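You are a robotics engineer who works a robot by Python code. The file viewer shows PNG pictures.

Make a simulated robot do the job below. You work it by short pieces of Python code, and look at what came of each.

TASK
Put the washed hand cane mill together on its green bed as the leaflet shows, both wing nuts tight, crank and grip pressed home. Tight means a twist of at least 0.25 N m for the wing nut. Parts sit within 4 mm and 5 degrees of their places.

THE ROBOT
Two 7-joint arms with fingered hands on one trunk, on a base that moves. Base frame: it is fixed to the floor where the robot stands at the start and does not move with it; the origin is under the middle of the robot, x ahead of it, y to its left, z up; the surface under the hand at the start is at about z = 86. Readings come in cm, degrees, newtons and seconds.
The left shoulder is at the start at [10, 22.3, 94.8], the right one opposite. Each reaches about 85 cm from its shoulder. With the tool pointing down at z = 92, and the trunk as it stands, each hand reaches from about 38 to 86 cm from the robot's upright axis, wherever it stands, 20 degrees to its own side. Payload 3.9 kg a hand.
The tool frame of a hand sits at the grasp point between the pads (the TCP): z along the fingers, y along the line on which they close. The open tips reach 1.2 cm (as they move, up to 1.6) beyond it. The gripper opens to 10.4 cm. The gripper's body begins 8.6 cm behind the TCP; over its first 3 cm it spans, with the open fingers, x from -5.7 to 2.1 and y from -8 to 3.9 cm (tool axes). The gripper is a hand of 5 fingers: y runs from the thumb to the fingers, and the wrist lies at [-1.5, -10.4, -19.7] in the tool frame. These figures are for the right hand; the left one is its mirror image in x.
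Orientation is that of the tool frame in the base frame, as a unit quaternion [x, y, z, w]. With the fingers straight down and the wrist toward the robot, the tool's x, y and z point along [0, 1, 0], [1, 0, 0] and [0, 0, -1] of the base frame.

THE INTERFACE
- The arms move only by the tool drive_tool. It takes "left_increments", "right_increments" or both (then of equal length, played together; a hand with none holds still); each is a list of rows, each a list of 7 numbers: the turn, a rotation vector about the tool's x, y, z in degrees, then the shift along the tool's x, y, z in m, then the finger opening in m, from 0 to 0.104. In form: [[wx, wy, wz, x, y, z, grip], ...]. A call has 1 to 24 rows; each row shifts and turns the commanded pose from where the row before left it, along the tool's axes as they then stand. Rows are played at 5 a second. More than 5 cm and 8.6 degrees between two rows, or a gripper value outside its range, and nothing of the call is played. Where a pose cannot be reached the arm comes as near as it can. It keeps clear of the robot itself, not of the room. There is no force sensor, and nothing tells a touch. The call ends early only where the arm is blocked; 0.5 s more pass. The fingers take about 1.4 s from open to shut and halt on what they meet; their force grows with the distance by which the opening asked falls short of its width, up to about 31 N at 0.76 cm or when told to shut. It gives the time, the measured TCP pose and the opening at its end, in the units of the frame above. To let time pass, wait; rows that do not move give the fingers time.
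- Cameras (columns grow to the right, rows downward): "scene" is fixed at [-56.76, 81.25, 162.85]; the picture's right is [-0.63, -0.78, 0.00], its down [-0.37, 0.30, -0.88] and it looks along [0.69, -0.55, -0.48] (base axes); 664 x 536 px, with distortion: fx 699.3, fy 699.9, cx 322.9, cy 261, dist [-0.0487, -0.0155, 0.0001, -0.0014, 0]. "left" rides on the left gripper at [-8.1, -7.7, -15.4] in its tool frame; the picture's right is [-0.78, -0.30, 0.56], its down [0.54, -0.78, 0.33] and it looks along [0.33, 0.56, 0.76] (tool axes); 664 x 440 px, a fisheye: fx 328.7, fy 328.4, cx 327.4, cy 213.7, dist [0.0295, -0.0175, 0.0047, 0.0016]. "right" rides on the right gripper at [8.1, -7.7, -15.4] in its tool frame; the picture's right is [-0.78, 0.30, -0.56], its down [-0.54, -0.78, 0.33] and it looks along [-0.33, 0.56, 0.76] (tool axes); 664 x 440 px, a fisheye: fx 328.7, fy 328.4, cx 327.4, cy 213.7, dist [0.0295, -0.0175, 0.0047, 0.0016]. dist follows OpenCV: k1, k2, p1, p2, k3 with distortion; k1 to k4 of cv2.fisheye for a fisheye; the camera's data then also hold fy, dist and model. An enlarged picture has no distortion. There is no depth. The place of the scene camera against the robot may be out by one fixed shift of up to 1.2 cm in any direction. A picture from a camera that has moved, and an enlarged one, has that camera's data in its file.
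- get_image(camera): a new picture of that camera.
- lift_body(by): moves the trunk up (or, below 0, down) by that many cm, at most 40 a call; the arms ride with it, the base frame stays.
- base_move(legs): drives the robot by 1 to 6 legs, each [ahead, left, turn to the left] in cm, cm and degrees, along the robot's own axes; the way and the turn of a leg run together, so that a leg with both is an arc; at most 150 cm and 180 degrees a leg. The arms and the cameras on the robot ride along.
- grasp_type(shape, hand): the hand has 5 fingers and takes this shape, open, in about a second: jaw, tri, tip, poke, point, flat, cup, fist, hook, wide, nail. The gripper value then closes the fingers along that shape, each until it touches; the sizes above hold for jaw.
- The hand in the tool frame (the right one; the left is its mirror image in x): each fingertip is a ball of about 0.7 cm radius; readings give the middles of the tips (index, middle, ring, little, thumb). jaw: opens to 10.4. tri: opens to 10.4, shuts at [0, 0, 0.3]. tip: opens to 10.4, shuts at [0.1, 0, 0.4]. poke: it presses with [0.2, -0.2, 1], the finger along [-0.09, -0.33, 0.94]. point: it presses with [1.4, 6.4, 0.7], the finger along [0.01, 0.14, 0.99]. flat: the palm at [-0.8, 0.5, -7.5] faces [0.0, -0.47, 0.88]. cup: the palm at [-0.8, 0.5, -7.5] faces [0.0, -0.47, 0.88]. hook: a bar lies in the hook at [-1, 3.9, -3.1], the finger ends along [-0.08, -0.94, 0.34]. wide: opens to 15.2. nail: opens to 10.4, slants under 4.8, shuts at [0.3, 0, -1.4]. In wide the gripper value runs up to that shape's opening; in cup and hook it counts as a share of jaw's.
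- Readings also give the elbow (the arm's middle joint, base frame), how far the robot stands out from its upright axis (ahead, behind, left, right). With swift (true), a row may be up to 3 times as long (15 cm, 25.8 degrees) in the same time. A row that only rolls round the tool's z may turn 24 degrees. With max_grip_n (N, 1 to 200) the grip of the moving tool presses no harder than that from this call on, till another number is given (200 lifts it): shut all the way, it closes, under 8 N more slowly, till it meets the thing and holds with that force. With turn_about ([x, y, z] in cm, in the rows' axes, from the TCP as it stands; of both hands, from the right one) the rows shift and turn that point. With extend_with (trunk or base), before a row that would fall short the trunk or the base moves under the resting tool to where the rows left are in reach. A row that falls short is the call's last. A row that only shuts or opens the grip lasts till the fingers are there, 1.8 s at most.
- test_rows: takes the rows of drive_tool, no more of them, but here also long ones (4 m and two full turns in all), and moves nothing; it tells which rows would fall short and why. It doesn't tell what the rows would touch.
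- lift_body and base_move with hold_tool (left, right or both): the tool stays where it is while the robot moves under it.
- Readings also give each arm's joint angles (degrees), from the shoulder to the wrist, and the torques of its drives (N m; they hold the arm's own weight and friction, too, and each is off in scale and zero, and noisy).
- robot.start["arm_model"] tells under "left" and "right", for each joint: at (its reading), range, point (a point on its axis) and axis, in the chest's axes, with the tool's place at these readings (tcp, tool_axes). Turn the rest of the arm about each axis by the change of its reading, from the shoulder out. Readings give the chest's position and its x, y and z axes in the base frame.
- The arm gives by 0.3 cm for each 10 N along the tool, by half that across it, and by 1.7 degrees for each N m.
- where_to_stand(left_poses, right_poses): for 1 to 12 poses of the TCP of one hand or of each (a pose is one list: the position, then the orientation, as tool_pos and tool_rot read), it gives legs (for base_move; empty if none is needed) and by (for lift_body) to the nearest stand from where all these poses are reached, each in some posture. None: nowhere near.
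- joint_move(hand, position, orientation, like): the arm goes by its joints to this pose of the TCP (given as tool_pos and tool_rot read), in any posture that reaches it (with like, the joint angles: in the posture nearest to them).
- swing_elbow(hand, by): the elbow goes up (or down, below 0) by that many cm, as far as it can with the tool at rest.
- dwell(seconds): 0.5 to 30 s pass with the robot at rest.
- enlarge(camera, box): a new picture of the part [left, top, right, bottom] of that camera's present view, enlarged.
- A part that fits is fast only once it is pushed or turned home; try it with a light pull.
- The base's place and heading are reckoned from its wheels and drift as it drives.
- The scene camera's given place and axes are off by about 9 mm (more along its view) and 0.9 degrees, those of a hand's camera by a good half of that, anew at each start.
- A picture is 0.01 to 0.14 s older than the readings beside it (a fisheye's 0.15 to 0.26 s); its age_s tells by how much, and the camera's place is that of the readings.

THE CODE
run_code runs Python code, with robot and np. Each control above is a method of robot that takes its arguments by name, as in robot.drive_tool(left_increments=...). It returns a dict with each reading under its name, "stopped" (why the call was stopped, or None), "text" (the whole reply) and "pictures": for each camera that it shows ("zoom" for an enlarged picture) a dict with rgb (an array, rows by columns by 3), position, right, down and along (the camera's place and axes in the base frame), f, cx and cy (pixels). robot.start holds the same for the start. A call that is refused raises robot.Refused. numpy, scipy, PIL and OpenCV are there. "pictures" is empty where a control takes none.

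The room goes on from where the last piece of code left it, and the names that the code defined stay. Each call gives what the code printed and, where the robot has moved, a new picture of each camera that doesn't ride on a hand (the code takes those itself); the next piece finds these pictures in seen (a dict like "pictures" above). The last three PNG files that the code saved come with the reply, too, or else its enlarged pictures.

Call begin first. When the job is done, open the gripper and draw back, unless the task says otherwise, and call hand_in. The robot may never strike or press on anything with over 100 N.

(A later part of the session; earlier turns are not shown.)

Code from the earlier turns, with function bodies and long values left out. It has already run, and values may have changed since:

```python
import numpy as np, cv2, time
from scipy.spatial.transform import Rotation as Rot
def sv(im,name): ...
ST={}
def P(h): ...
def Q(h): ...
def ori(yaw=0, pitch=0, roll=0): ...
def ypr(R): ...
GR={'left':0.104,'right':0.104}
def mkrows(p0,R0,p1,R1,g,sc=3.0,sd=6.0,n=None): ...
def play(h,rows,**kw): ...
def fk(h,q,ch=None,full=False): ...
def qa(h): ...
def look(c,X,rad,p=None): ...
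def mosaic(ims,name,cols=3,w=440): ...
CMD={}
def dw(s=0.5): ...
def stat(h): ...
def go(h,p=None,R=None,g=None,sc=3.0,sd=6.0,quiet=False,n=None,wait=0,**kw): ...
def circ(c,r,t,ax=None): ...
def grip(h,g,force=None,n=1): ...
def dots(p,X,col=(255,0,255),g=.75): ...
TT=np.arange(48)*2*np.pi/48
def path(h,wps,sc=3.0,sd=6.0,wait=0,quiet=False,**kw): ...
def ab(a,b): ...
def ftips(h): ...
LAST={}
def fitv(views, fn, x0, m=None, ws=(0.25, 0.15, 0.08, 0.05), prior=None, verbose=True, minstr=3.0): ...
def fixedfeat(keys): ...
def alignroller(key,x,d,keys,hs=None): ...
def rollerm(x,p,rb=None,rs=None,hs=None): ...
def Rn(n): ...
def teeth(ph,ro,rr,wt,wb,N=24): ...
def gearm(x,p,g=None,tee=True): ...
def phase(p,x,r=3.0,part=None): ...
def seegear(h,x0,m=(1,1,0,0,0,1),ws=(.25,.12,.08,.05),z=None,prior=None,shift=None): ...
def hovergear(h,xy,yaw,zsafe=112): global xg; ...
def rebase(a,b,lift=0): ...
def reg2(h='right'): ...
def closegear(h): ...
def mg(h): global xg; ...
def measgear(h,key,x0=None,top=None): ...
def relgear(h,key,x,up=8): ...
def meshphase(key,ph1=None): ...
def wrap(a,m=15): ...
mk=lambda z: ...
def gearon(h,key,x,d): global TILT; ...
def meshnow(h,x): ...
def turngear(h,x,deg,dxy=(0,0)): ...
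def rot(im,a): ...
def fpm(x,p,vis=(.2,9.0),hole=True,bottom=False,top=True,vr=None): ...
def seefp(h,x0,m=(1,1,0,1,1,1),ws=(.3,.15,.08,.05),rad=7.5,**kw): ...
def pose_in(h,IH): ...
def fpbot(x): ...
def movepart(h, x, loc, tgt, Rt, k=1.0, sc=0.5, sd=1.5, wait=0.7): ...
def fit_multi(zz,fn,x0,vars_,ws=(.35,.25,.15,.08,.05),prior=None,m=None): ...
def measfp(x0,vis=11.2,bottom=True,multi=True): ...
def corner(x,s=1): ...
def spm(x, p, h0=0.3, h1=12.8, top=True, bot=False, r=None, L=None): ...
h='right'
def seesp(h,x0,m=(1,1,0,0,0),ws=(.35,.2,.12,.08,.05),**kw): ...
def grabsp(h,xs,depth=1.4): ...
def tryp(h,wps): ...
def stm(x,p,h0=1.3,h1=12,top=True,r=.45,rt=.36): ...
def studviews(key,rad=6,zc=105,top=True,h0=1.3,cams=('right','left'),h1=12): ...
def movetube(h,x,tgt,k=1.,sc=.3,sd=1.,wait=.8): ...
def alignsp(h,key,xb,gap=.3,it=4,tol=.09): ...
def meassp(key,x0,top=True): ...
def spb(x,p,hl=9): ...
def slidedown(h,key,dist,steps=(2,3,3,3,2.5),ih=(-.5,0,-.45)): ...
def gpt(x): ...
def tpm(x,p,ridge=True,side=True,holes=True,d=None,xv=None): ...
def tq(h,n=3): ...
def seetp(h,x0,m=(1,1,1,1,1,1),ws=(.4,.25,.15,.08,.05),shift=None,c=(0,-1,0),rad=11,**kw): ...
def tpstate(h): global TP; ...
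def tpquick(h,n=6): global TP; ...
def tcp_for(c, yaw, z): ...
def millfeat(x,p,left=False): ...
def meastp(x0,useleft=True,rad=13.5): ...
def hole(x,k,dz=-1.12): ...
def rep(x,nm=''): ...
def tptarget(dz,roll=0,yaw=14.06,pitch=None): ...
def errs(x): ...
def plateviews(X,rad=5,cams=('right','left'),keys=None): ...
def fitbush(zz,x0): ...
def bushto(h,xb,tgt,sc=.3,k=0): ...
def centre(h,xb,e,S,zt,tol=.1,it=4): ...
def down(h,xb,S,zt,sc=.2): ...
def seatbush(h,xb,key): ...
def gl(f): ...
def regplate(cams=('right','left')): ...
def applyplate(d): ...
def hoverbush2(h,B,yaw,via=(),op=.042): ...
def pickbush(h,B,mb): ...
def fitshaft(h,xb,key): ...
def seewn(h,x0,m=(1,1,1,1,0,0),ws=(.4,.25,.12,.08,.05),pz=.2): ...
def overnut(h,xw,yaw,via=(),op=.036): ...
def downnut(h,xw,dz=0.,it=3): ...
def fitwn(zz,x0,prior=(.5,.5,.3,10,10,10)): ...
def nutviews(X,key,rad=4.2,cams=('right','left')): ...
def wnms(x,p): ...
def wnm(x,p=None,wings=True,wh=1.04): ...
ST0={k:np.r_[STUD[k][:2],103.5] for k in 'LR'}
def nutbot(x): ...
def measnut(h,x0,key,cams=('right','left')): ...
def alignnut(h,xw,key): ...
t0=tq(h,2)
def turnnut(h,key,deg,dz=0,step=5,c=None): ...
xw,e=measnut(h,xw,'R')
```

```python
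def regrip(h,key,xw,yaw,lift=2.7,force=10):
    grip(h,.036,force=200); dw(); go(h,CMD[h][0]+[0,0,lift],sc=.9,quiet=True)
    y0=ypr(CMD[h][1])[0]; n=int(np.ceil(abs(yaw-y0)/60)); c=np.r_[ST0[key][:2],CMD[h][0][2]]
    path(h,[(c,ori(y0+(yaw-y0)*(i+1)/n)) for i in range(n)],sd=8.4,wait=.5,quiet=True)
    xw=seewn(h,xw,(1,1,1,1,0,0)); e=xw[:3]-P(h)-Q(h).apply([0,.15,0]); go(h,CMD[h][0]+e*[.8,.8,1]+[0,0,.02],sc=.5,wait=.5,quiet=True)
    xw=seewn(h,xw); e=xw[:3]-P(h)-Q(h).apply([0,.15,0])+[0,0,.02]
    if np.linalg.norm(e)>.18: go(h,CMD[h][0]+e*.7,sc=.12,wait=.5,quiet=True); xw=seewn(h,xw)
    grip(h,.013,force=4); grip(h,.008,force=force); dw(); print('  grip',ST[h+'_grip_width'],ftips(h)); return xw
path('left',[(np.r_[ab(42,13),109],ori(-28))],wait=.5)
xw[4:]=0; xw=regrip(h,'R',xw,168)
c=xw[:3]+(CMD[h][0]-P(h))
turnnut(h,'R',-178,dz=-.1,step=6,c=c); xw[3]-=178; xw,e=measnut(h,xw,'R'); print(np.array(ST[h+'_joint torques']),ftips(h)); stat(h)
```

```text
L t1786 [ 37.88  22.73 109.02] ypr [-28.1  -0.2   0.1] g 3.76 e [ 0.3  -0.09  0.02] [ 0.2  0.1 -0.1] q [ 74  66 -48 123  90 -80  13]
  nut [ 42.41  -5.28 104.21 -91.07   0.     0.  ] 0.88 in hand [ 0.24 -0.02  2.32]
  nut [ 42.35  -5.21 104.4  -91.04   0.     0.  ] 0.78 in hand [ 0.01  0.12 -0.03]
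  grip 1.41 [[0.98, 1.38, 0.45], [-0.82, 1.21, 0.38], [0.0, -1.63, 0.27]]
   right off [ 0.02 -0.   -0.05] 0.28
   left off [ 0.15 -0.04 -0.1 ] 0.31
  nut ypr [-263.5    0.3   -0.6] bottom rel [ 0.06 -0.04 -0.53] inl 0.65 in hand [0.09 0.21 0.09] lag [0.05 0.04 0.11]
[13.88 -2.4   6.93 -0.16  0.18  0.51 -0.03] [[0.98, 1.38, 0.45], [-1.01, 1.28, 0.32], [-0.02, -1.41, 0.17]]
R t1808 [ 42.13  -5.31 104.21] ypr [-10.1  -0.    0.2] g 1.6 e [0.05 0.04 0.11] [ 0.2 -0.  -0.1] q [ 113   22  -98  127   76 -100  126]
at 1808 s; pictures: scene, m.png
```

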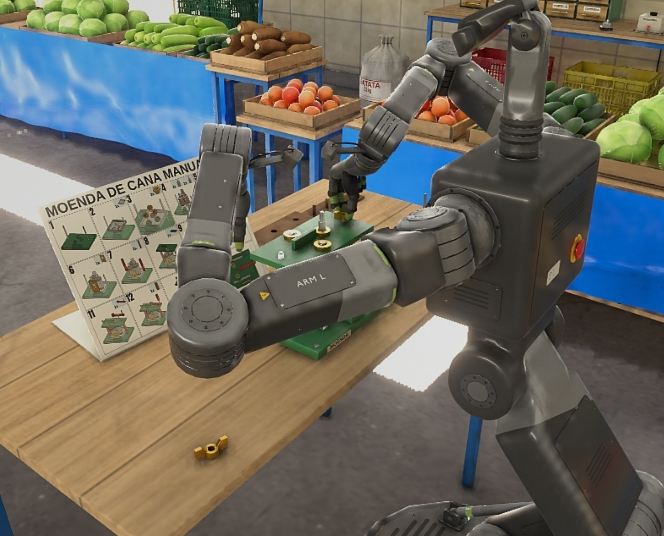

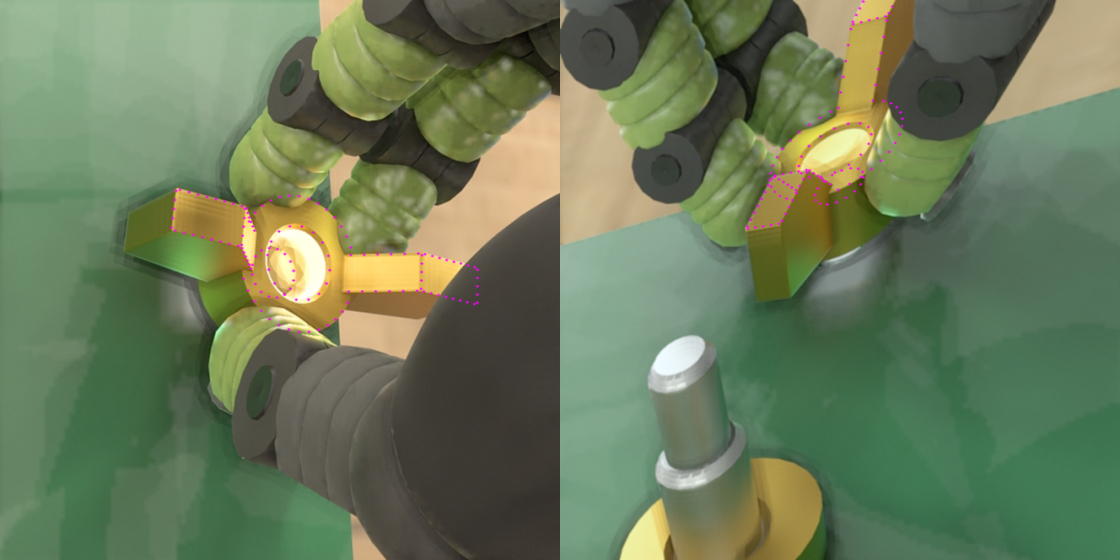

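```python
def stroke(h,key,xw,yhi=176,ylo=-12,force=10,cams=('right','left')):
    xw=xw.copy(); xw[4:]=0; y=yhi-((yhi-(xw[3]+90))%180); y=min(yhi,y) if yhi-y<120 else yhi
    if yhi-y>=120: y=yhi-((yhi-(xw[3]+90))%180)
    xw=regrip(h,key,xw,y,force=force); c=xw[:3]+(CMD[h][0]-P(h)); deg=ylo-y; a0=xw[3]
    turnnut(h,key,deg,dz=.15*deg/360,step=7,c=c); xw[3]+=deg+5; xw,e=measnut(h,xw,key,cams); lag=(xw[3]-a0)-deg
    print('== stroke',round(deg),'lag',round(lag,1),'gap',round(e[2]+1.13,2),ST[h+'_joint torques'],ftips(h)); return xw,e,lag
for i in range(4):
    xw,e,lag=stroke(h,'R',xw)
    if abs(lag)>20: break
```

```text
nut [  42.31   -5.21  104.24 -263.61    0.      0.  ] 0.87 in hand [ 0.13 -0.19  2.78]
  nut [  42.36   -5.22  104.2  -263.5     0.      0.  ] 0.78 in hand [-0.04  0.12  0.15]
  grip 1.51 [[0.89, 1.38, 0.46], [-0.87, 1.39, 0.28], [-0.05, -1.42, 0.33]]
   right off [ 0.01 -0.01 -0.1 ] 0.3
   left off [ 0.15 -0.04 -0.09] 0.3
  nut ypr [-441.4   -0.7    0.1] bottom rel [ 0.03 -0.04 -0.58] inl 0.6 in hand [-0.08  0.2   0.22] lag [-0.12  0.1   0.28]
== stroke -188 lag 10.1 gap 0.55 [15.2, -1.61, 7.44, -1.53, -0.9, 0.25, 0.12] [[0.98, 1.28, 0.34], [-1.01, 1.49, 0.32], [-0.1, -1.36, 0.36]]
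  nut [  42.42   -5.19  104.19 -441.34    0.      0.  ] 0.87 in hand [ 0.12 -0.31  2.79]
  nut [  42.34   -5.2   104.33 -441.21    0.      0.  ] 0.81 in hand [0.06 0.13 0.05]
  grip 1.7 [[0.9, 1.39, 0.45], [-0.81, 1.36, 0.31], [0.05, -1.54, 0.22]]
   right off [-0.06 -0.07  0.02] 0.3
   left off [ 0.13 -0.05 -0.11] 0.3
  nut ypr [-620.9    0.6   -0. ] bottom rel [ 0.03 -0.04 -0.65] inl 0.62 in hand [ 0.06 -0.02  0.26] lag [-0.08  0.04  0.52]
== stroke -188 lag 8.3 gap 0.48 [15.08, -0.17, 6.33, -1.12, -0.43, -0.33, -0.06] [[0.85, 1.39, 0.39], [-0.82, 1.32, 0.3], [0.19, -1.5, 0.32]]
  nut [  42.36   -5.19  104.14 -622.18    0.      0.  ] 0.86 in hand [ 0.29 -0.25  2.82]
  nut [  42.39   -5.29  104.15 -622.1     0.      0.  ] 0.78 in hand [-0.08 -0.03 -0.11]
  nut [  42.37   -5.24  104.09 -622.13    0.      0.  ] 0.78 in hand [-0.12  0.23  0.35]
  grip 1.48 [[0.85, 1.37, 0.39], [-0.83, 1.5, 0.27], [-0.02, -1.39, 0.29]]
   right off [ 0.09 -0.03 -0.1 ] 0.3
   left off [-0.02 -0.12  0.03] 0.31
  nut ypr [-804.    -0.7    0.4] bottom rel [ 0.06 -0.06 -0.75] inl 0.62 in hand [-0.17  0.29  0.4 ] lag [-0.14  0.05  0.53]
== stroke -188 lag 6.2 gap 0.38 [14.19, -1.56, 6.71, -1.31, -0.62, 0.51, 0.09] [[0.85, 1.37, 0.39], [-0.81, 1.49, 0.38], [0.16, -1.35, 0.29]]
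  nut [  42.37   -5.23  104.01 -803.8     0.      0.  ] 0.86 in hand [ 0.17 -0.39  3.05]
  nut [  42.38   -5.16  104.13 -803.76    0.      0.  ] 0.78 in hand [-0.02  0.09 -0.24]
  nut [  42.4    -5.23  104.13 -803.69    0.      0.  ] 0.78 in hand [0.   0.01 0.11]
  grip 1.47 [[0.94, 1.3, 0.39], [-0.75, 1.35, 0.41], [-0.05, -1.48, 0.28]]
   right off [ 0.17 -0.03 -0.09] 0.3
   left off [0.16 0.05 0.01] 0.31
  nut ypr [-981.     0.5    0.2] bottom rel [ 0.03 -0.05 -0.8 ] inl 0.62 in hand [0.07 0.08 0.27] lag [-0.42  0.05  0.59]
== stroke -188 lag 10.7 gap 0.33 [15.06, 0.04, 6.42, -2.06, -1.15, -0.3, 0.09] [[0.82, 1.24, 0.4], [-0.85, 1.23, 0.33], [0.05, -1.63, 0.29]]
at 1901 s; pictures: scene, m.png
```

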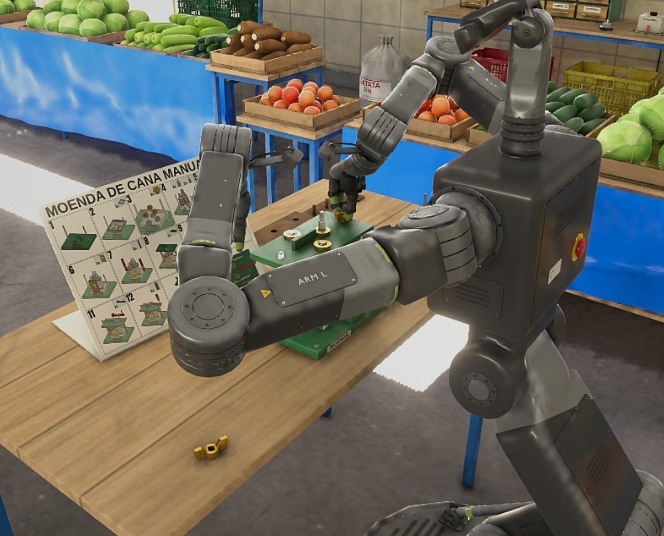

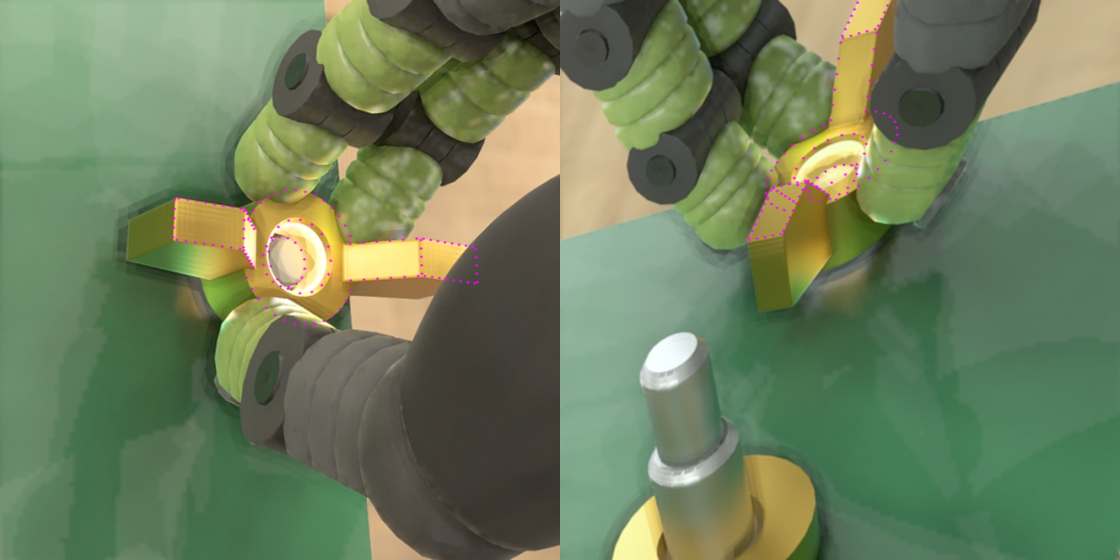

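```python
def stroke(h,key,xw,yhi=176,ylo=-12,force=10,cams=('right','left'),dz=-.2):
    xw=xw.copy(); xw[4:]=0; y=yhi-((yhi-(xw[3]+90))%180)
    if yhi-y>165: y=yhi
    xw=regrip(h,key,xw,y,force=force); c=xw[:3]+(CMD[h][0]-P(h)); deg=ylo-y; a0=xw[3]
    turnnut(h,key,deg,dz=dz*abs(deg)/180,step=7,c=c); xw[3]+=deg+8; xw,e=measnut(h,xw,key,cams); lag=(xw[3]-a0)-deg
    print('== stroke',round(deg),'lag',round(lag,1),'gap',round(e[2]+1.13,2),ST[h+'_joint torques'],ftips(h)); return xw,e,lag
for i in range(4):
    xw,e,lag=stroke(h,'R',xw)
    if abs(lag)>18 or fitwn.inl<.5 or e[2]+1.13<.06: break
```

```text
nut [  42.42   -5.17  103.97 -981.05    0.      0.  ] 0.86 in hand [ 0.03 -0.46  3.  ]
  nut [  42.45   -5.16  103.92 -980.89    0.      0.  ] 0.78 in hand [-0.01 -0.04  0.01]
  nut [  42.37   -5.19  103.95 -980.86    0.      0.  ] 0.78 in hand [-0.11  0.17 -0.05]
  grip 1.61 [[0.91, 1.5, 0.35], [-0.78, 1.2, 0.46], [0.06, -1.39, 0.27]]
   right off [-0.03 -0.1  -0.08] 0.3
   left off [ 0.15 -0.11  0.08] 0.31
  nut ypr [-1160.5    -0.3     0.5] bottom rel [ 0.05 -0.06 -0.91] inl 0.68 in hand [-0.22  0.04 -0.03] lag [-0.37 -0.13  0.66]
== stroke -188 lag 8.3 gap 0.22 [14.04, -2.1, 6.97, -2.19, -1.25, 1.1, 0.28] [[0.89, 1.3, 0.28], [-0.96, 1.32, 0.35], [-0.08, -1.51, 0.14]]
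  nut [   42.35    -5.14   103.93 -1162.27     0.       0.  ] 0.83 in hand [ 0.1  -0.25  2.54]
  nut [   42.35    -5.24   103.88 -1162.19     0.       0.  ] 0.78 in hand [ 0.11  0.1  -0.15]
  nut [   42.36    -5.26   103.85 -1162.16     0.       0.  ] 0.76 in hand [0.04 0.16 0.06]
  grip 1.62 [[0.77, 1.39, 0.28], [-0.97, 1.34, 0.32], [0.01, -1.45, 0.34]]
   right off [ 0.04  0.07 -0.  ] 0.27
   left off [-0.01 -0.04 -0.06] 0.31
  nut ypr [-1344.7    -0.5    -0.9] bottom rel [ 0.13 -0.15 -1.06] inl 0.6 in hand [0.04 0.33 0.08] lag [-0.2   0.08  0.62]
== stroke -188 lag 5.5 gap 0.07 [13.16, -1.73, 5.71, -0.12, 0.14, 0.24, -0.03] [[0.91, 1.41, 0.31], [-0.73, 1.43, 0.22], [-0.05, -1.4, 0.29]]
  nut [   42.36    -5.19   103.74 -1345.11     0.       0.  ] 0.81 in hand [ 0.13 -0.28  2.7 ]
  nut [   42.24    -5.18   103.82 -1344.98     0.       0.  ] 0.71 in hand [-0.05  0.23 -0.29]
  nut [   42.38    -5.09   103.89 -1344.8      0.       0.  ] 0.72 in hand [-0.06  0.05 -0.05]
  grip 1.37 [[0.89, 1.3, 0.47], [-0.91, 1.27, 0.47], [0.01, -1.52, 0.31]]
   right off [ 0.03  0.05 -0.04] 0.26
   left off [ 0.09  0.09 -0.02] 0.32
  nut ypr [-1526.6     4.5    -1.7] bottom rel [ 0.13  0.08 -0.92] inl 0.42 in hand [-0.04  0.24  0.07] lag [-0.24  0.04  0.68]
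== stroke -188 lag 6.2 gap 0.21 [13.49, -1.8, 6.25, -0.94, -0.25, 0.57, 0.11] [[0.92, 1.29, 0.37], [-0.92, 1.41, 0.33], [-0.1, -1.42, 0.17]]
at 1973 s; pictures: scene, m.png
```

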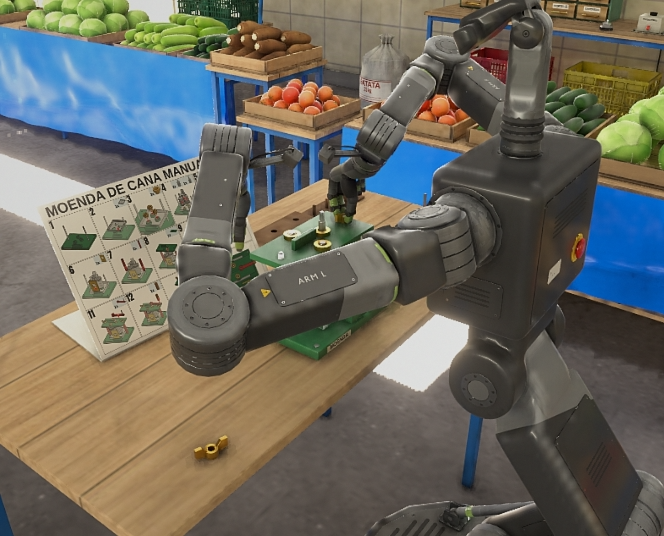

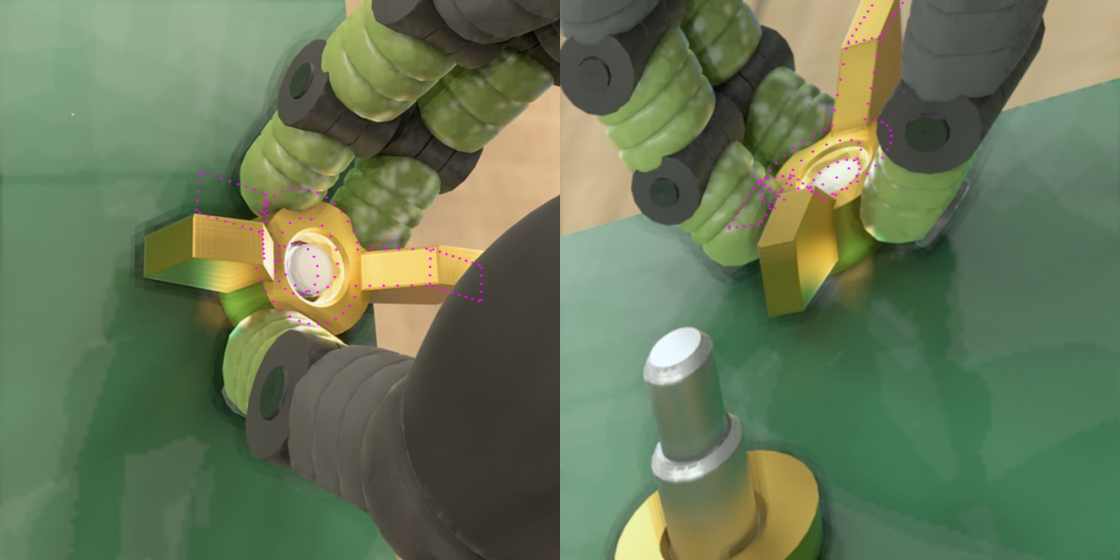

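```python
def scannut(key,z0,cams=('right','left'),a0=0):
    zz=nutviews(np.r_[ST0[key][:2],z0-.5],key,cams=cams); LAST['zz']=zz; best=None
    for a in np.arange(0,180,7.5)+a0:
        x=fitv(zz,wnm,np.r_[ST0[key][:2]+[.04,-.03],z0,a,0,0],(1,1,1,1,0,0),ws=(.25,.12,.06,.04),prior=[.08,.08,.15,8,1,1],verbose=False)
        if best is None or fitv.inl>best[0]: best=(fitv.inl,x)
    x=best[1]; x[3]=x[3]%180; print('  nut',x.round(2),'inl',round(best[0],2),'gap',round(x[2]-1.2-102.37,2))
    mosaic([dots(z,np.vstack([wnm(x)[0],circ(ST0[key],.39,TT[::3])[0]])) for z in zz],'m.png',2,560); return x
x1=scannut('R',103.65)
grip(h,.036,force=200); dw(); go(h,CMD[h][0]+[0,0,2.7],sc=.9,wait=.5); xw=scannut('R',103.65)
```

```text
right off [ 0.07 -0.15 -0.03] 0.28
   left off [ 0.09  0.09 -0.02] 0.3
  nut [ 42.31  -5.26 103.66 101.14   0.     0.  ] inl 0.68 gap 0.09
R t1977 [ 42.07  -4.92 106.32] ypr [-11.9  -0.2  -0. ] g 3.7 e [-0.42  0.21  0.49] [0.  0.2 0.1] q [ 118   21 -100  125   80  -99  127]
   right off [ 0.   -0.13  0.01] 0.31
   left off [ 0.11  0.09 -0.02] 0.3
  nut [ 42.29  -5.24 103.68 101.31   0.     0.  ] inl 0.83 gap 0.11
at 1977 s; pictures: scene, m.png
```

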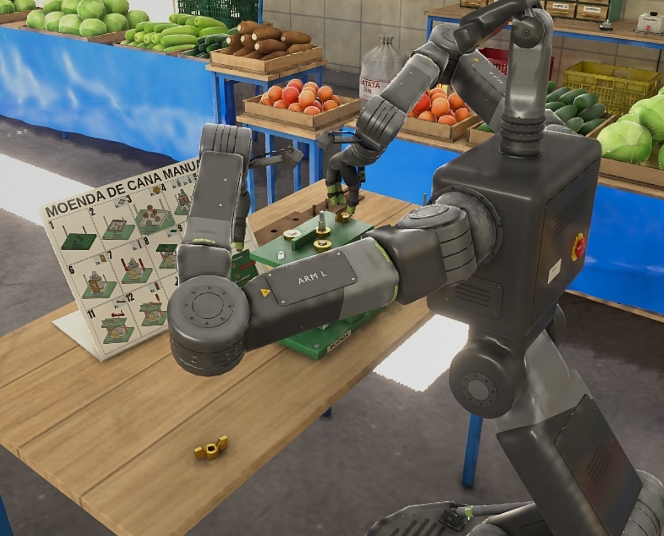

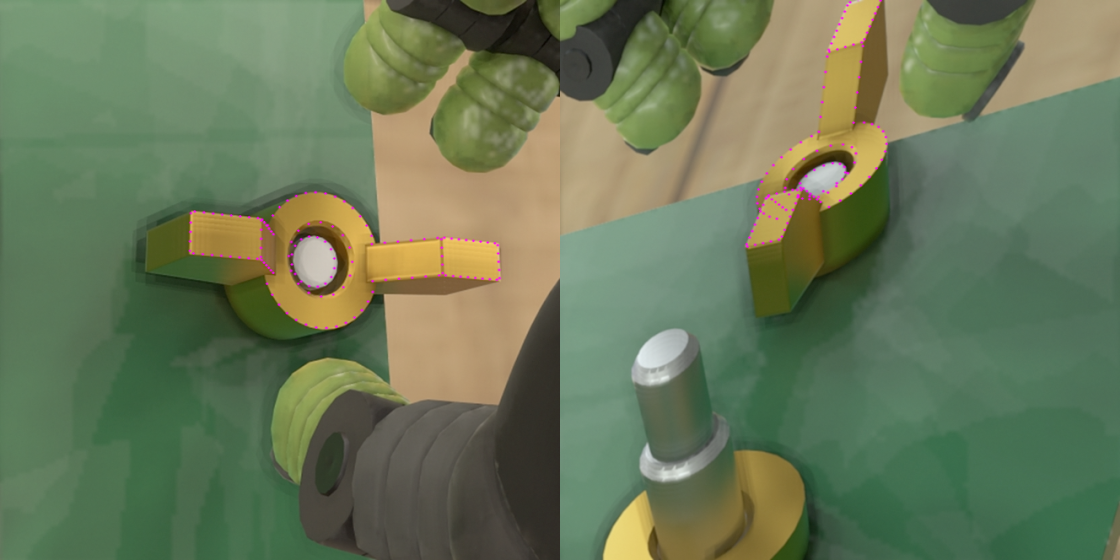

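```python
def nutang(h,key,x0):
    z=look(h,np.r_[ST0[key][:2],x0[2]+.2],4); LAST['z']=z; best=None
    for da in (0,8,16,24,-8,32):
        x=fitv([z],wnm,x0+[0,0,0,da,0,0],(1,1,1,1,0,0),ws=(.35,.2,.1,.06,.04),prior=[.3,.3,.1,8,1,1],verbose=False)
        if best is None or fitv.inl>best[0]: best=(fitv.inl,x)
    nutang.inl=best[0]; return best[1]
def pieces(h,key,xw,n,deg=-30,stoplag=14,ylim=-14):
    c=xw[:3]+(CMD[h][0]-P(h)); tot=0
    for i in range(n):
        if ypr(CMD[h][1])[0]+deg<ylim: break
        a0=xw[3]; turnnut(h,key,deg,dz=-.03,step=4,c=c); x0=xw.copy(); x0[3]+=deg; xw=nutang(h,key,x0); lag=xw[3]-a0-deg; tot+=lag
        print('  hand %.0f nut %.1f lag %.1f inl %.2f'%(ypr(Q(h))[0],xw[3],lag,nutang.inl),(P(h)-CMD[h][0]).round(2),ST[h+'_joint torques'],ftips(h))
        if lag>stoplag: break
    sv(dots(LAST['z'],wnm(xw)[0]),'m.png'); return xw
xw=regrip(h,'R',xw,175,lift=.1); xw=nutang(h,'R',xw); xw=pieces(h,'R',xw,6)
```

```text
nut [ 42.39  -5.23 103.89 101.21   0.     0.  ] 0.82 in hand [ 0.16 -0.26  2.49]
  nut [ 42.49  -5.3  103.7  101.25   0.     0.  ] 0.78 in hand [-0.07  0.    0.35]
  nut [ 42.53  -5.3  103.74 101.26   0.     0.  ] 0.72 in hand [ 0.02 -0.07 -0.  ]
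  grip 1.52 [[0.76, 1.27, 0.42], [-0.83, 1.38, 0.36], [0.01, -1.52, 0.26]]
  hand 145 nut 91.6 lag 20.2 inl 0.78 [-0.36 -0.11  0.6 ] [17.08, -1.58, 8.45, -1.01, 0.37, 1.77, -0.08] [[0.88, 1.17, 0.28], [-0.94, 1.48, 0.45], [0.01, -1.52, 0.26]]
at 1994 s; pictures: scene, m.png
```

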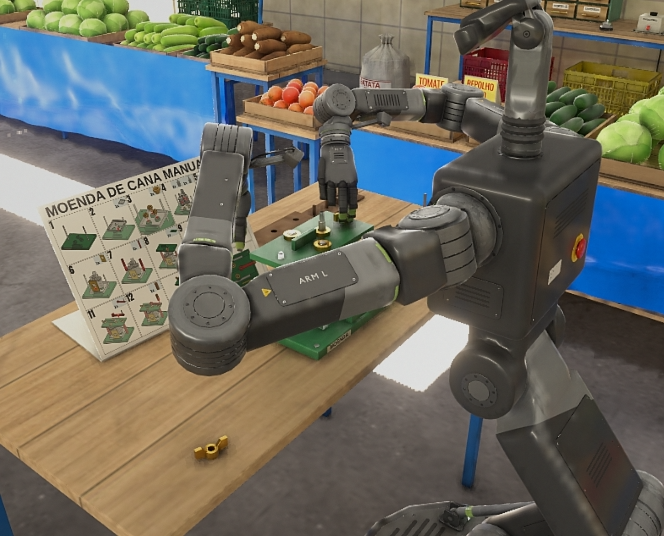

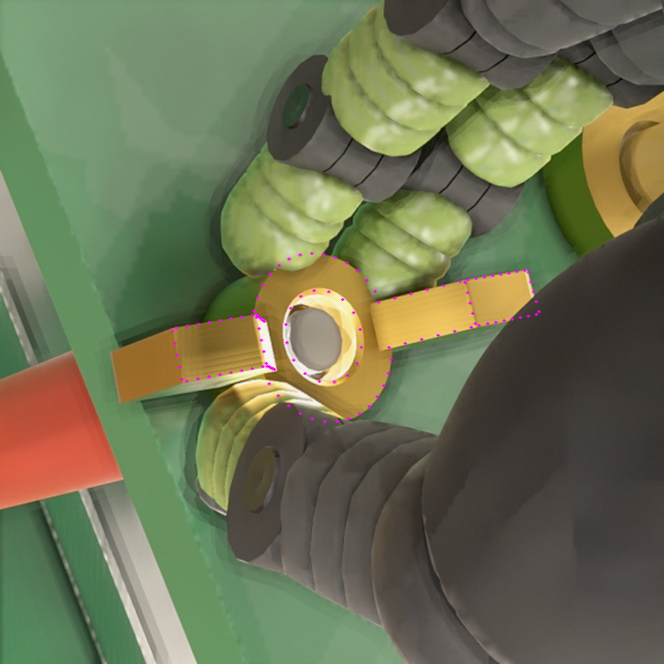

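```python
def jac(h,loc):
    q=qa(h); 
    def pt(q): pos,Rm=fk(h,q)[:2]; return pos+Rm@np.asarray(loc)
    return np.array([(pt(q+np.eye(7)[i]*.05)-pt(q-np.eye(7)[i]*.05))/np.radians(.1)/100 for i in range(7)])  # m per rad, 7x3
def force(h,loc,dt):
    J=jac(h,loc); w=np.array([1,1,1,1,1.6,1.6,1.6]); F=np.linalg.lstsq(J*w[:,None],np.asarray(dt)*w,rcond=None)[0]; return F,np.asarray(dt)-J@F
grip(h,.036,force=200); dw(); go(h,CMD[h][0]+[0,0,2.9],sc=.9,quiet=True)
xw=nutang(h,'R',xw); print(xw)
def wingpose(h,key,xw,yawnear,back=.35,r=2.1,up=.3):
    y=yawnear+((xw[3]-90-yawnear+90)%180-90); R=ori(y); wd=Rot.from_euler('z',y+90,degrees=True).apply([1,0,0]); nd=R.apply([0,1,0])
    th=np.array(ST[h+'_fingertips'])[4]; tip=xw[:3]+wd*r-nd*(.99+back)+[0,0,up]; return tip-R.apply(th),R,nd,wd
p,R,nd,wd=wingpose(h,'R',xw,0); y0=ypr(CMD[h][1])[0]; y1=ypr(R)[0]
path(h,[(np.r_[p[:2],CMD[h][0][2]+.6],ori(y0+(y1-y0)*(i+1)/3)) for i in range(3)],sd=8,wait=.5)
xw=nutang(h,'R',xw); p,R,nd,wd=wingpose(h,'R',xw,0); go(h,CMD[h][0]+p-P(h),R,sc=.5,wait=.6)
xw=nutang(h,'R',xw); print(xw, Rot.from_euler('z',y1,degrees=True).inv().apply(P(h)+Q(h).apply(ST[h+'_fingertips'][4])-xw[:3]))
zl=look('left',xw[:3],5); mosaic([dots(LAST['z'],wnm(xw)[0]),zl['rgb']],'m.png',2,560)
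```

```text
[ 42.42  -5.21 103.8   91.73   0.     0.  ]
R t2003 [ 43.26  -2.95 107.17] ypr [2.1 0.1 0.2] g 3.54 e [-0.33  0.05  0.47] [ 0.2 -0.1  0.4] q [ 123   23 -103  124   79  -87  112]
R t2005 [ 43.57  -3.22 104.58] ypr [2.3 0.1 0.2] g 3.54 e [-0.25 -0.11  0.65] [ 0.2 -0.1  0.3] q [ 121   22 -106  125   75  -85  115]
[ 42.24  -5.34 103.8   91.83   0.     0.  ] [-1.18  1.99  0.46]
at 2005 s; pictures: scene, m.png
```

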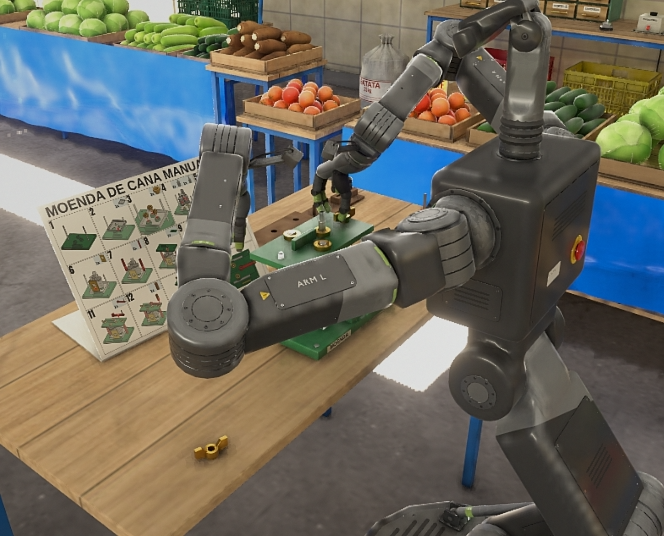

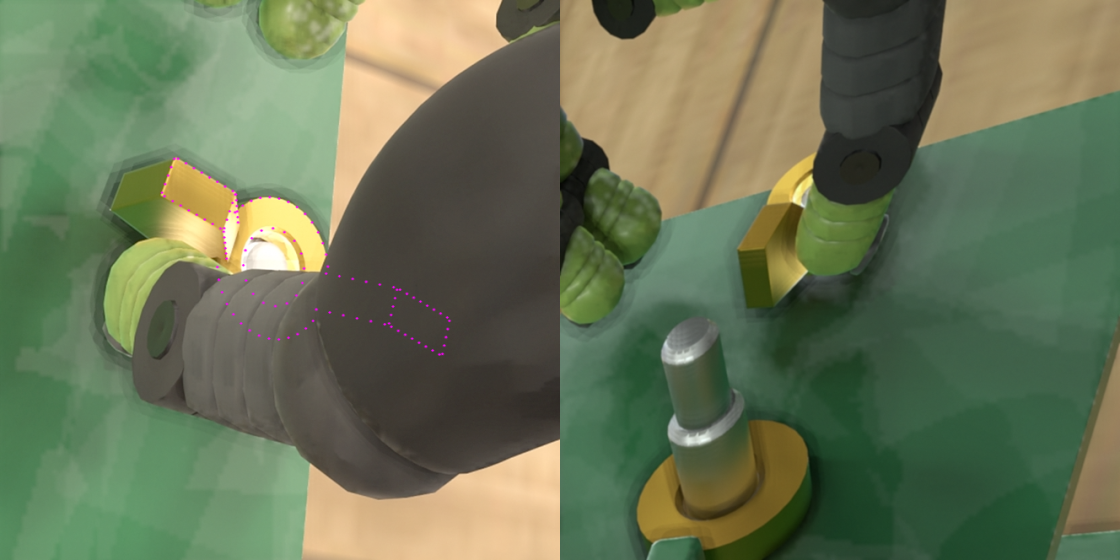

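```python
def thumbrel(h,xw):
    y=ypr(Q(h))[0]; y=y+((xw[3]-90-y+90)%180-90); return Rot.from_euler('z',y,degrees=True).inv().apply(P(h)+Q(h).apply(ST[h+'_fingertips'][4])-xw[:3]),y
go(h,CMD[h][0]+wd*.12-nd*.15+[0,0,-.25],sc=.15,wait=.5,quiet=True); go(h,CMD[h][0]+nd*.1,sc=.05,wait=.5,quiet=True)
xw=nutang(h,'R',xw); print(xw,thumbrel(h,xw)); t0=tq(h,3); print(t0); LOG=[]
def pushwing(h,key,xw,n,deg=-4,Tmax=.5):
    for i in range(n):
        c=xw[:3]+(CMD[h][0]-P(h)) if i==0 and not LOG else LOG[0][3]
        turnnut(h,key,deg,step=2,c=c); t=tq(h,2); xw=nutang(h,key,xw-[0,0,0,8,0,0]); rel,y=thumbrel(h,xw)
        F,res_=force(h,np.array(ST[h+'_fingertips'][4]),t-t0); Fn=Rot.from_euler('z',y,degrees=True).inv().apply(F); Tq=(Fn[0]*abs(rel[1]))/100
        LOG.append((xw[3],Tq,Fn,c)); print('hand %.1f nut %.1f'%(ypr(Q(h))[0],xw[3]),'thumb',rel.round(2),'F',Fn.round(1),'T %.2f'%Tq,'res',res_.round(1),'lag',(P(h)-CMD[h][0]).round(2),ftips(h)[2])
        if Tq>Tmax or np.linalg.norm(F)>40: break
    sv(dots(LAST['z'],wnm(xw)[0]),'m.png'); return xw
xw=pushwing(h,'R',xw,7)
```

```text
[ 42.44  -5.21 103.81  91.84   0.     0.  ] (array([-1.49,  2.05,  0.2 ]), np.float64(1.8365777662595142))
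[14.34 -0.65  5.85 -1.9  -0.67 -0.1   0.01]
hand -1.8 nut 91.9 thumb [-1.11  2.1   0.18] F [-0.  -0.3  0.2] T -0.00 res [-0.   0.1  0.   0.  -0.   0.  -0. ] lag [-0.32 -0.1   0.61] [-0.07, -2.58, 0.31]
hand -5.7 nut 91.8 thumb [-1.16  2.29  0.22] F [ 0.2 -0.5  0.4] T 0.00 res [ 0.1  0.1 -0.1  0.   0.   0.1  0. ] lag [-0.43 -0.04  0.66] [-0.07, -2.58, 0.31]
hand -9.7 nut 91.8 thumb [-1.05  2.47  0.07] F [ 0.1 -0.8  0.6] T 0.00 res [ 0.  0. -0.  0.  0.  0.  0.] lag [-0.34 -0.04  0.53] [-0.07, -2.58, 0.31]
hand -13.9 nut 91.8 thumb [-0.69  2.47  0.23] F [ 2.1 -1.2  1.6] T 0.05 res [ 0.1  0.3 -0.   0.   0.1  0.2  0. ] lag [-0.42 -0.01  0.72] [-0.01, -2.48, 0.34]
hand -17.7 nut 91.7 thumb [-0.7   2.49  0.14] F [ 3.1 -1.2  2.2] T 0.08 res [-0.   0.3  0.  -0.   0.1  0.1  0.1] lag [-0.54  0.    0.64] [-0.01, -2.48, 0.34]
hand -21.7 nut 90.6 thumb [-0.86  2.57  0.03] F [ 5.5 -0.9  2.2] T 0.14 res [ 0.1  0.1 -0.1 -0.   0.1  0.1  0. ] lag [-0.64 -0.03  0.55] [-0.02, -2.68, 0.34]
hand -25.7 nut 86.1 thumb [-0.78  2.45  0.27] F [ 6.5 -1.2  2.6] T 0.16 res [ 0.2  0.1 -0.2 -0.1  0.1  0.1  0. ] lag [-0.72 -0.02  0.69] [0.07, -2.58, 0.24]
at 2026 s; pictures: scene, m.png
```

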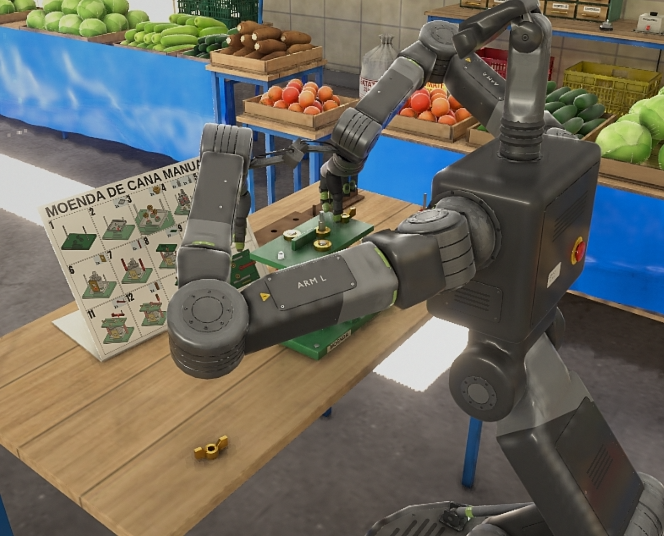

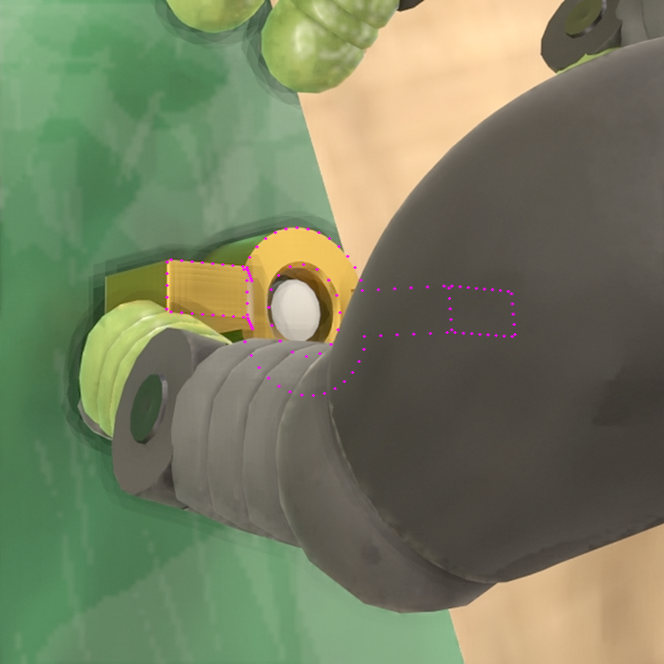

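```python
path('left',[(np.r_[ab(42,19),109],ori(-28))],wait=.5)
def pushlin(h,key,xw,n,s=.13,Tmax=.45,r=2.15):
    for i in range(n):
        rel,y=thumbrel(h,xw); Ry=Rot.from_euler('z',y,degrees=True)
        go(h,CMD[h][0]+Ry.apply([s,np.clip((np.sign(rel[1])*r-rel[1])*.4,-.1,.1),np.clip((.2-rel[2])*.3,-.05,.05)]),sc=.06,quiet=True); t=tq(h,2); xw=nutang(h,key,xw-[0,0,0,8,0,0]); rel,y=thumbrel(h,xw)
        F,res_=force(h,np.array(ST[h+'_fingertips'][4]),t-t0); Fn=Rot.from_euler('z',y,degrees=True).inv().apply(F); Tq=(Fn[0]*abs(rel[1]))/100
        LOG.append((xw[3],Tq,Fn,None)); print('hand %.1f nut %.1f'%(ypr(Q(h))[0],xw[3]),'thumb',rel.round(2),'F',Fn.round(1),'T %.2f'%Tq,'lag',(P(h)-CMD[h][0]).round(2),ftips(h)[2],round(nutang.inl,2))
        if Tq>Tmax or np.linalg.norm(F)>35 or abs(rel[1])>2.7: break
    sv(dots(LAST['z'],wnm(xw)[0]),'m.png'); return xw
xw=pushlin(h,'R',xw,10)
```

```text
L t2028 [ 36.17  28.66 108.89] ypr [-28.1   0.1  -0.1] g 3.76 e [ 0.05  0.03 -0.11] [-0.1 -0.1 -0.1] q [ 71  75 -45 119  96 -77   1]
hand -25.7 nut 85.8 thumb [-0.74  2.38  0.17] F [ 6.4 -2.3  2.2] T 0.15 lag [-0.67  0.    0.64] [0.0, -2.66, 0.26] 0.48
hand -25.7 nut 83.8 thumb [-0.78  2.36  0.16] F [ 8.  -2.9  1.5] T 0.19 lag [-0.8   0.03  0.64] [0.0, -2.66, 0.26] 0.48
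hand -25.6 nut 82.3 thumb [-0.69  2.25  0.07] F [ 8.7 -4.2  0.2] T 0.19 lag [-0.77  0.1   0.63] [0.02, -2.64, 0.36] 0.46
hand -25.6 nut 79.4 thumb [-0.85  2.41  0.05] F [ 9.  -4.4  2.5] T 0.22 lag [-0.79  0.25  0.58] [-0.01, -2.64, 0.35] 0.43
hand -25.6 nut 77.0 thumb [-0.77  2.08  0.16] F [10.2 -5.6  1.9] T 0.21 lag [-0.83  0.1   0.65] [-0.01, -2.64, 0.35] 0.42
hand -25.6 nut 74.9 thumb [-0.72  2.31 -0.04] F [11. -6.  1.] T 0.25 lag [-0.83  0.33  0.43] [-0.01, -2.64, 0.35] 0.46
hand -25.7 nut 72.1 thumb [-0.7   2.27 -0.05] F [12.  -6.4  2.5] T 0.27 lag [-0.83  0.31  0.37] [-0.01, -2.64, 0.35] 0.42
hand -25.7 nut 68.4 thumb [-0.69  2.17  0.09] F [13.3 -6.4  1.8] T 0.29 lag [-0.65  0.4   0.48] [-0.05, -2.71, 0.4] 0.4
hand -25.7 nut 64.9 thumb [-0.74  2.13  0.25] F [14.2 -6.3  2.6] T 0.30 lag [-0.74  0.48  0.5 ] [-0.03, -2.68, 0.31] 0.37
hand -25.7 nut 63.6 thumb [-0.73  2.16  0.12] F [14.5 -6.   5.2] T 0.31 lag [-0.79  0.32  0.42] [0.0, -2.64, 0.33] 0.35
at 2047 s; pictures: scene, m.png
```

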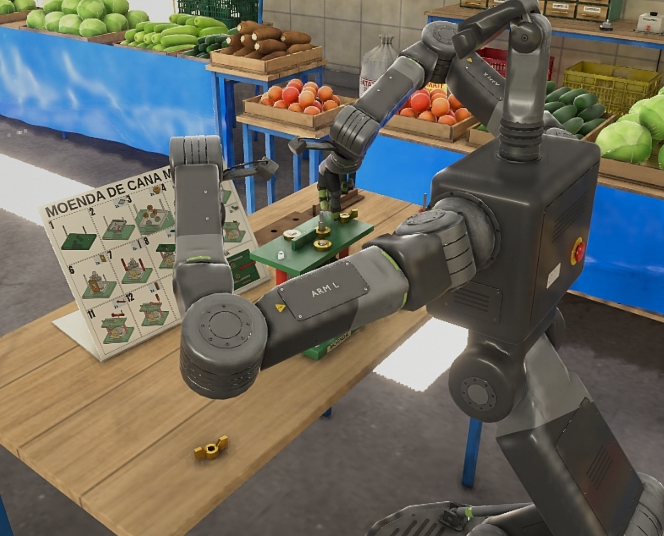

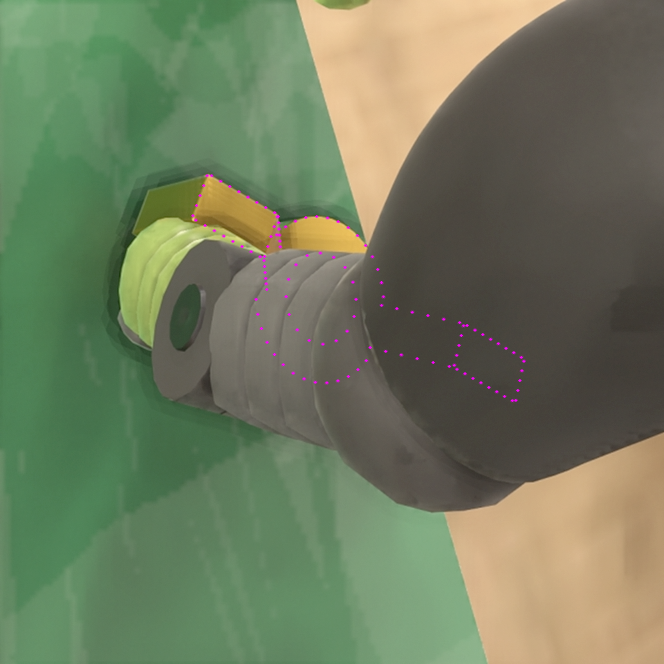

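```python
LOG1=list(LOG); LOG.clear(); xw[:2]=[42.4,-5.22]
cR=np.r_[P(h)[:2]*0+xw[:2],xw[2]]+np.r_[-.3,0,0]*0
def pusharc(h,key,xw,n,deg=-3,Tmax=.43,r=2.15):
    for i in range(n):
        rel,y=thumbrel(h,xw); Ry=Rot.from_euler('z',y,degrees=True); c=xw[:3]+(CMD[h][0]-P(h)); Rz=Rot.from_euler('z',deg,degrees=True)
        go(h,Rz.apply(CMD[h][0]-c)+c+Ry.apply([.03,np.clip((np.sign(rel[1])*r-rel[1])*.3,-.06,.06),np.clip((.2-rel[2])*.3,-.05,.05)]),Rz*CMD[h][1],sc=.08,sd=1.5,quiet=True)
        t=tq(h,2); xw=nutang(h,key,xw-[0,0,0,10,0,0]); rel,y=thumbrel(h,xw)
        F,res_=force(h,np.array(ST[h+'_fingertips'][4]),t-t0); Fn=Rot.from_euler('z',y,degrees=True).inv().apply(F); Tq=(Fn[0]*rel[1]+.29*Fn[1])/100
        LOG.append((xw[3],Tq,Fn,None)); print('hand %.1f nut %.1f'%(ypr(Q(h))[0],xw[3]),'thumb',rel.round(2),'F',Fn.round(1),'T %.2f'%Tq,'lag',(P(h)-CMD[h][0]).round(2),ftips(h)[2],round(nutang.inl,2))
        if Tq>Tmax or np.linalg.norm(F)>35 or abs(rel[1])>2.7: break
    sv(dots(LAST['z'],wnm(xw)[0]),'m.png'); return xw
xw=nutang(h,'R',xw-[0,0,0,8,0,0]); xw=pusharc(h,'R',xw,7)
```

```text
hand -28.8 nut 61.1 thumb [-0.63  2.14  0.17] F [14.7 -6.2  5.8] T 0.30 lag [-0.84  0.49  0.46] [0.0, -2.67, 0.38] 0.37
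hand -31.9 nut 59.7 thumb [-0.82  2.06  0.29] F [15.2 -6.2  6. ] T 0.29 lag [-0.92  0.52  0.59] [-0.07, -2.77, 0.41] 0.33
hand -34.7 nut 55.6 thumb [-0.7   2.32  0.26] F [16.3 -4.9  4.2] T 0.36 lag [-0.84  0.48  0.45] [0.03, -2.7, 0.29] 0.36
hand -37.7 nut 51.9 thumb [-0.84  2.27  0.37] F [17.2 -4.   4.3] T 0.38 lag [-0.83  0.51  0.61] [0.02, -2.85, 0.33] 0.36
hand -40.6 nut 49.3 thumb [-0.55  2.32  0.4 ] F [18.4 -5.   5. ] T 0.41 lag [-0.75  0.47  0.66] [0.09, -2.69, 0.33] 0.37
hand -43.6 nut 48.2 thumb [-0.66  2.16  0.39] F [19.8 -5.4  3.3] T 0.41 lag [-0.92  0.45  0.67] [0.03, -2.76, 0.29] 0.35
hand -46.4 nut 46.2 thumb [-0.73  2.24  0.44] F [20.6 -5.9  1.2] T 0.45 lag [-0.85  0.53  0.72] [0.06, -2.9, 0.26] 0.35
at 2061 s; pictures: scene, m.png
```

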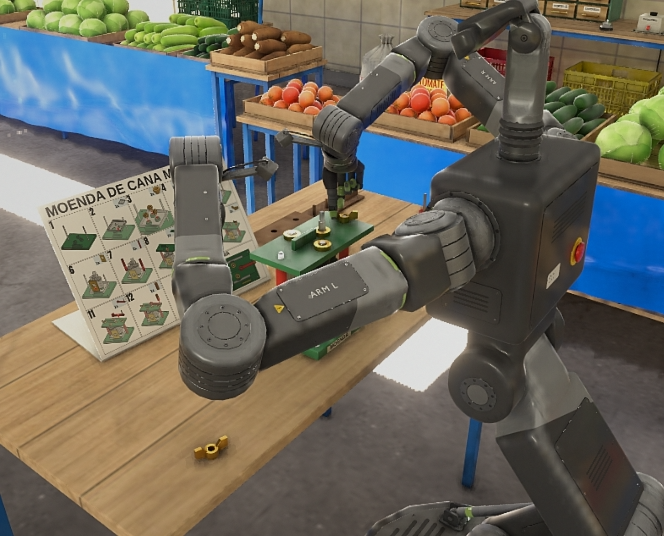

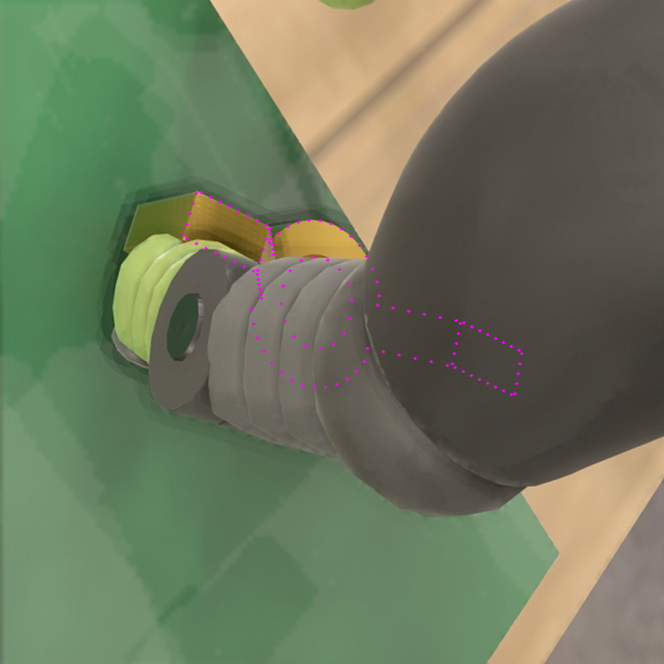

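```python
tl=tq(h,3); rel,y=thumbrel(h,xw); Ry=Rot.from_euler('z',y,degrees=True); loc=np.array(ST[h+'_fingertips'][4])
go(h,CMD[h][0]+Ry.apply([-1.4,0,0]),sc=.15,wait=.5,quiet=True); ta=tq(h,3); go(h,CMD[h][0]+Ry.apply([.25,0,0]),sc=.06,wait=.5,quiet=True); tb=tq(h,3)
for nm,tt in (('after backing',ta),('after forward',tb)):
    F,r_=force(h,loc,tl-tt); Fn=Ry.inv().apply(F); print(nm,Fn.round(1),'T %.2f'%((Fn[0]*rel[1]+.29*Fn[1])/100),r_.round(1))
go(h,CMD[h][0]+[0,0,3.5],sc=.8,wait=.6); xR=scannut('R',103.65)
```

```text
after backing [16.  -2.8 -1.4] T 0.35 [ 0.2 -0.6 -0.3 -0.1 -0.  -0.1 -0. ]
after forward [16.5 -3.2  0. ] T 0.36 [ 0.3 -0.5 -0.3 -0.2  0.1 -0.  -0. ]
R t2072 [ 44.86  -4.9  107.68] ypr [-46.8  -0.   -0.1] g 3.63 e [-0.48  0.07  0.45] [-0.   0.1  0.2] q [ 126   12 -108  107  100 -103  147]
   right off [-0.08 -0.03 -0.  ] 0.24
  nut [ 42.36  -5.29 103.68  48.93   0.     0.  ] inl 0.35 gap 0.11
at 2072 s; pictures: scene, m.png
```

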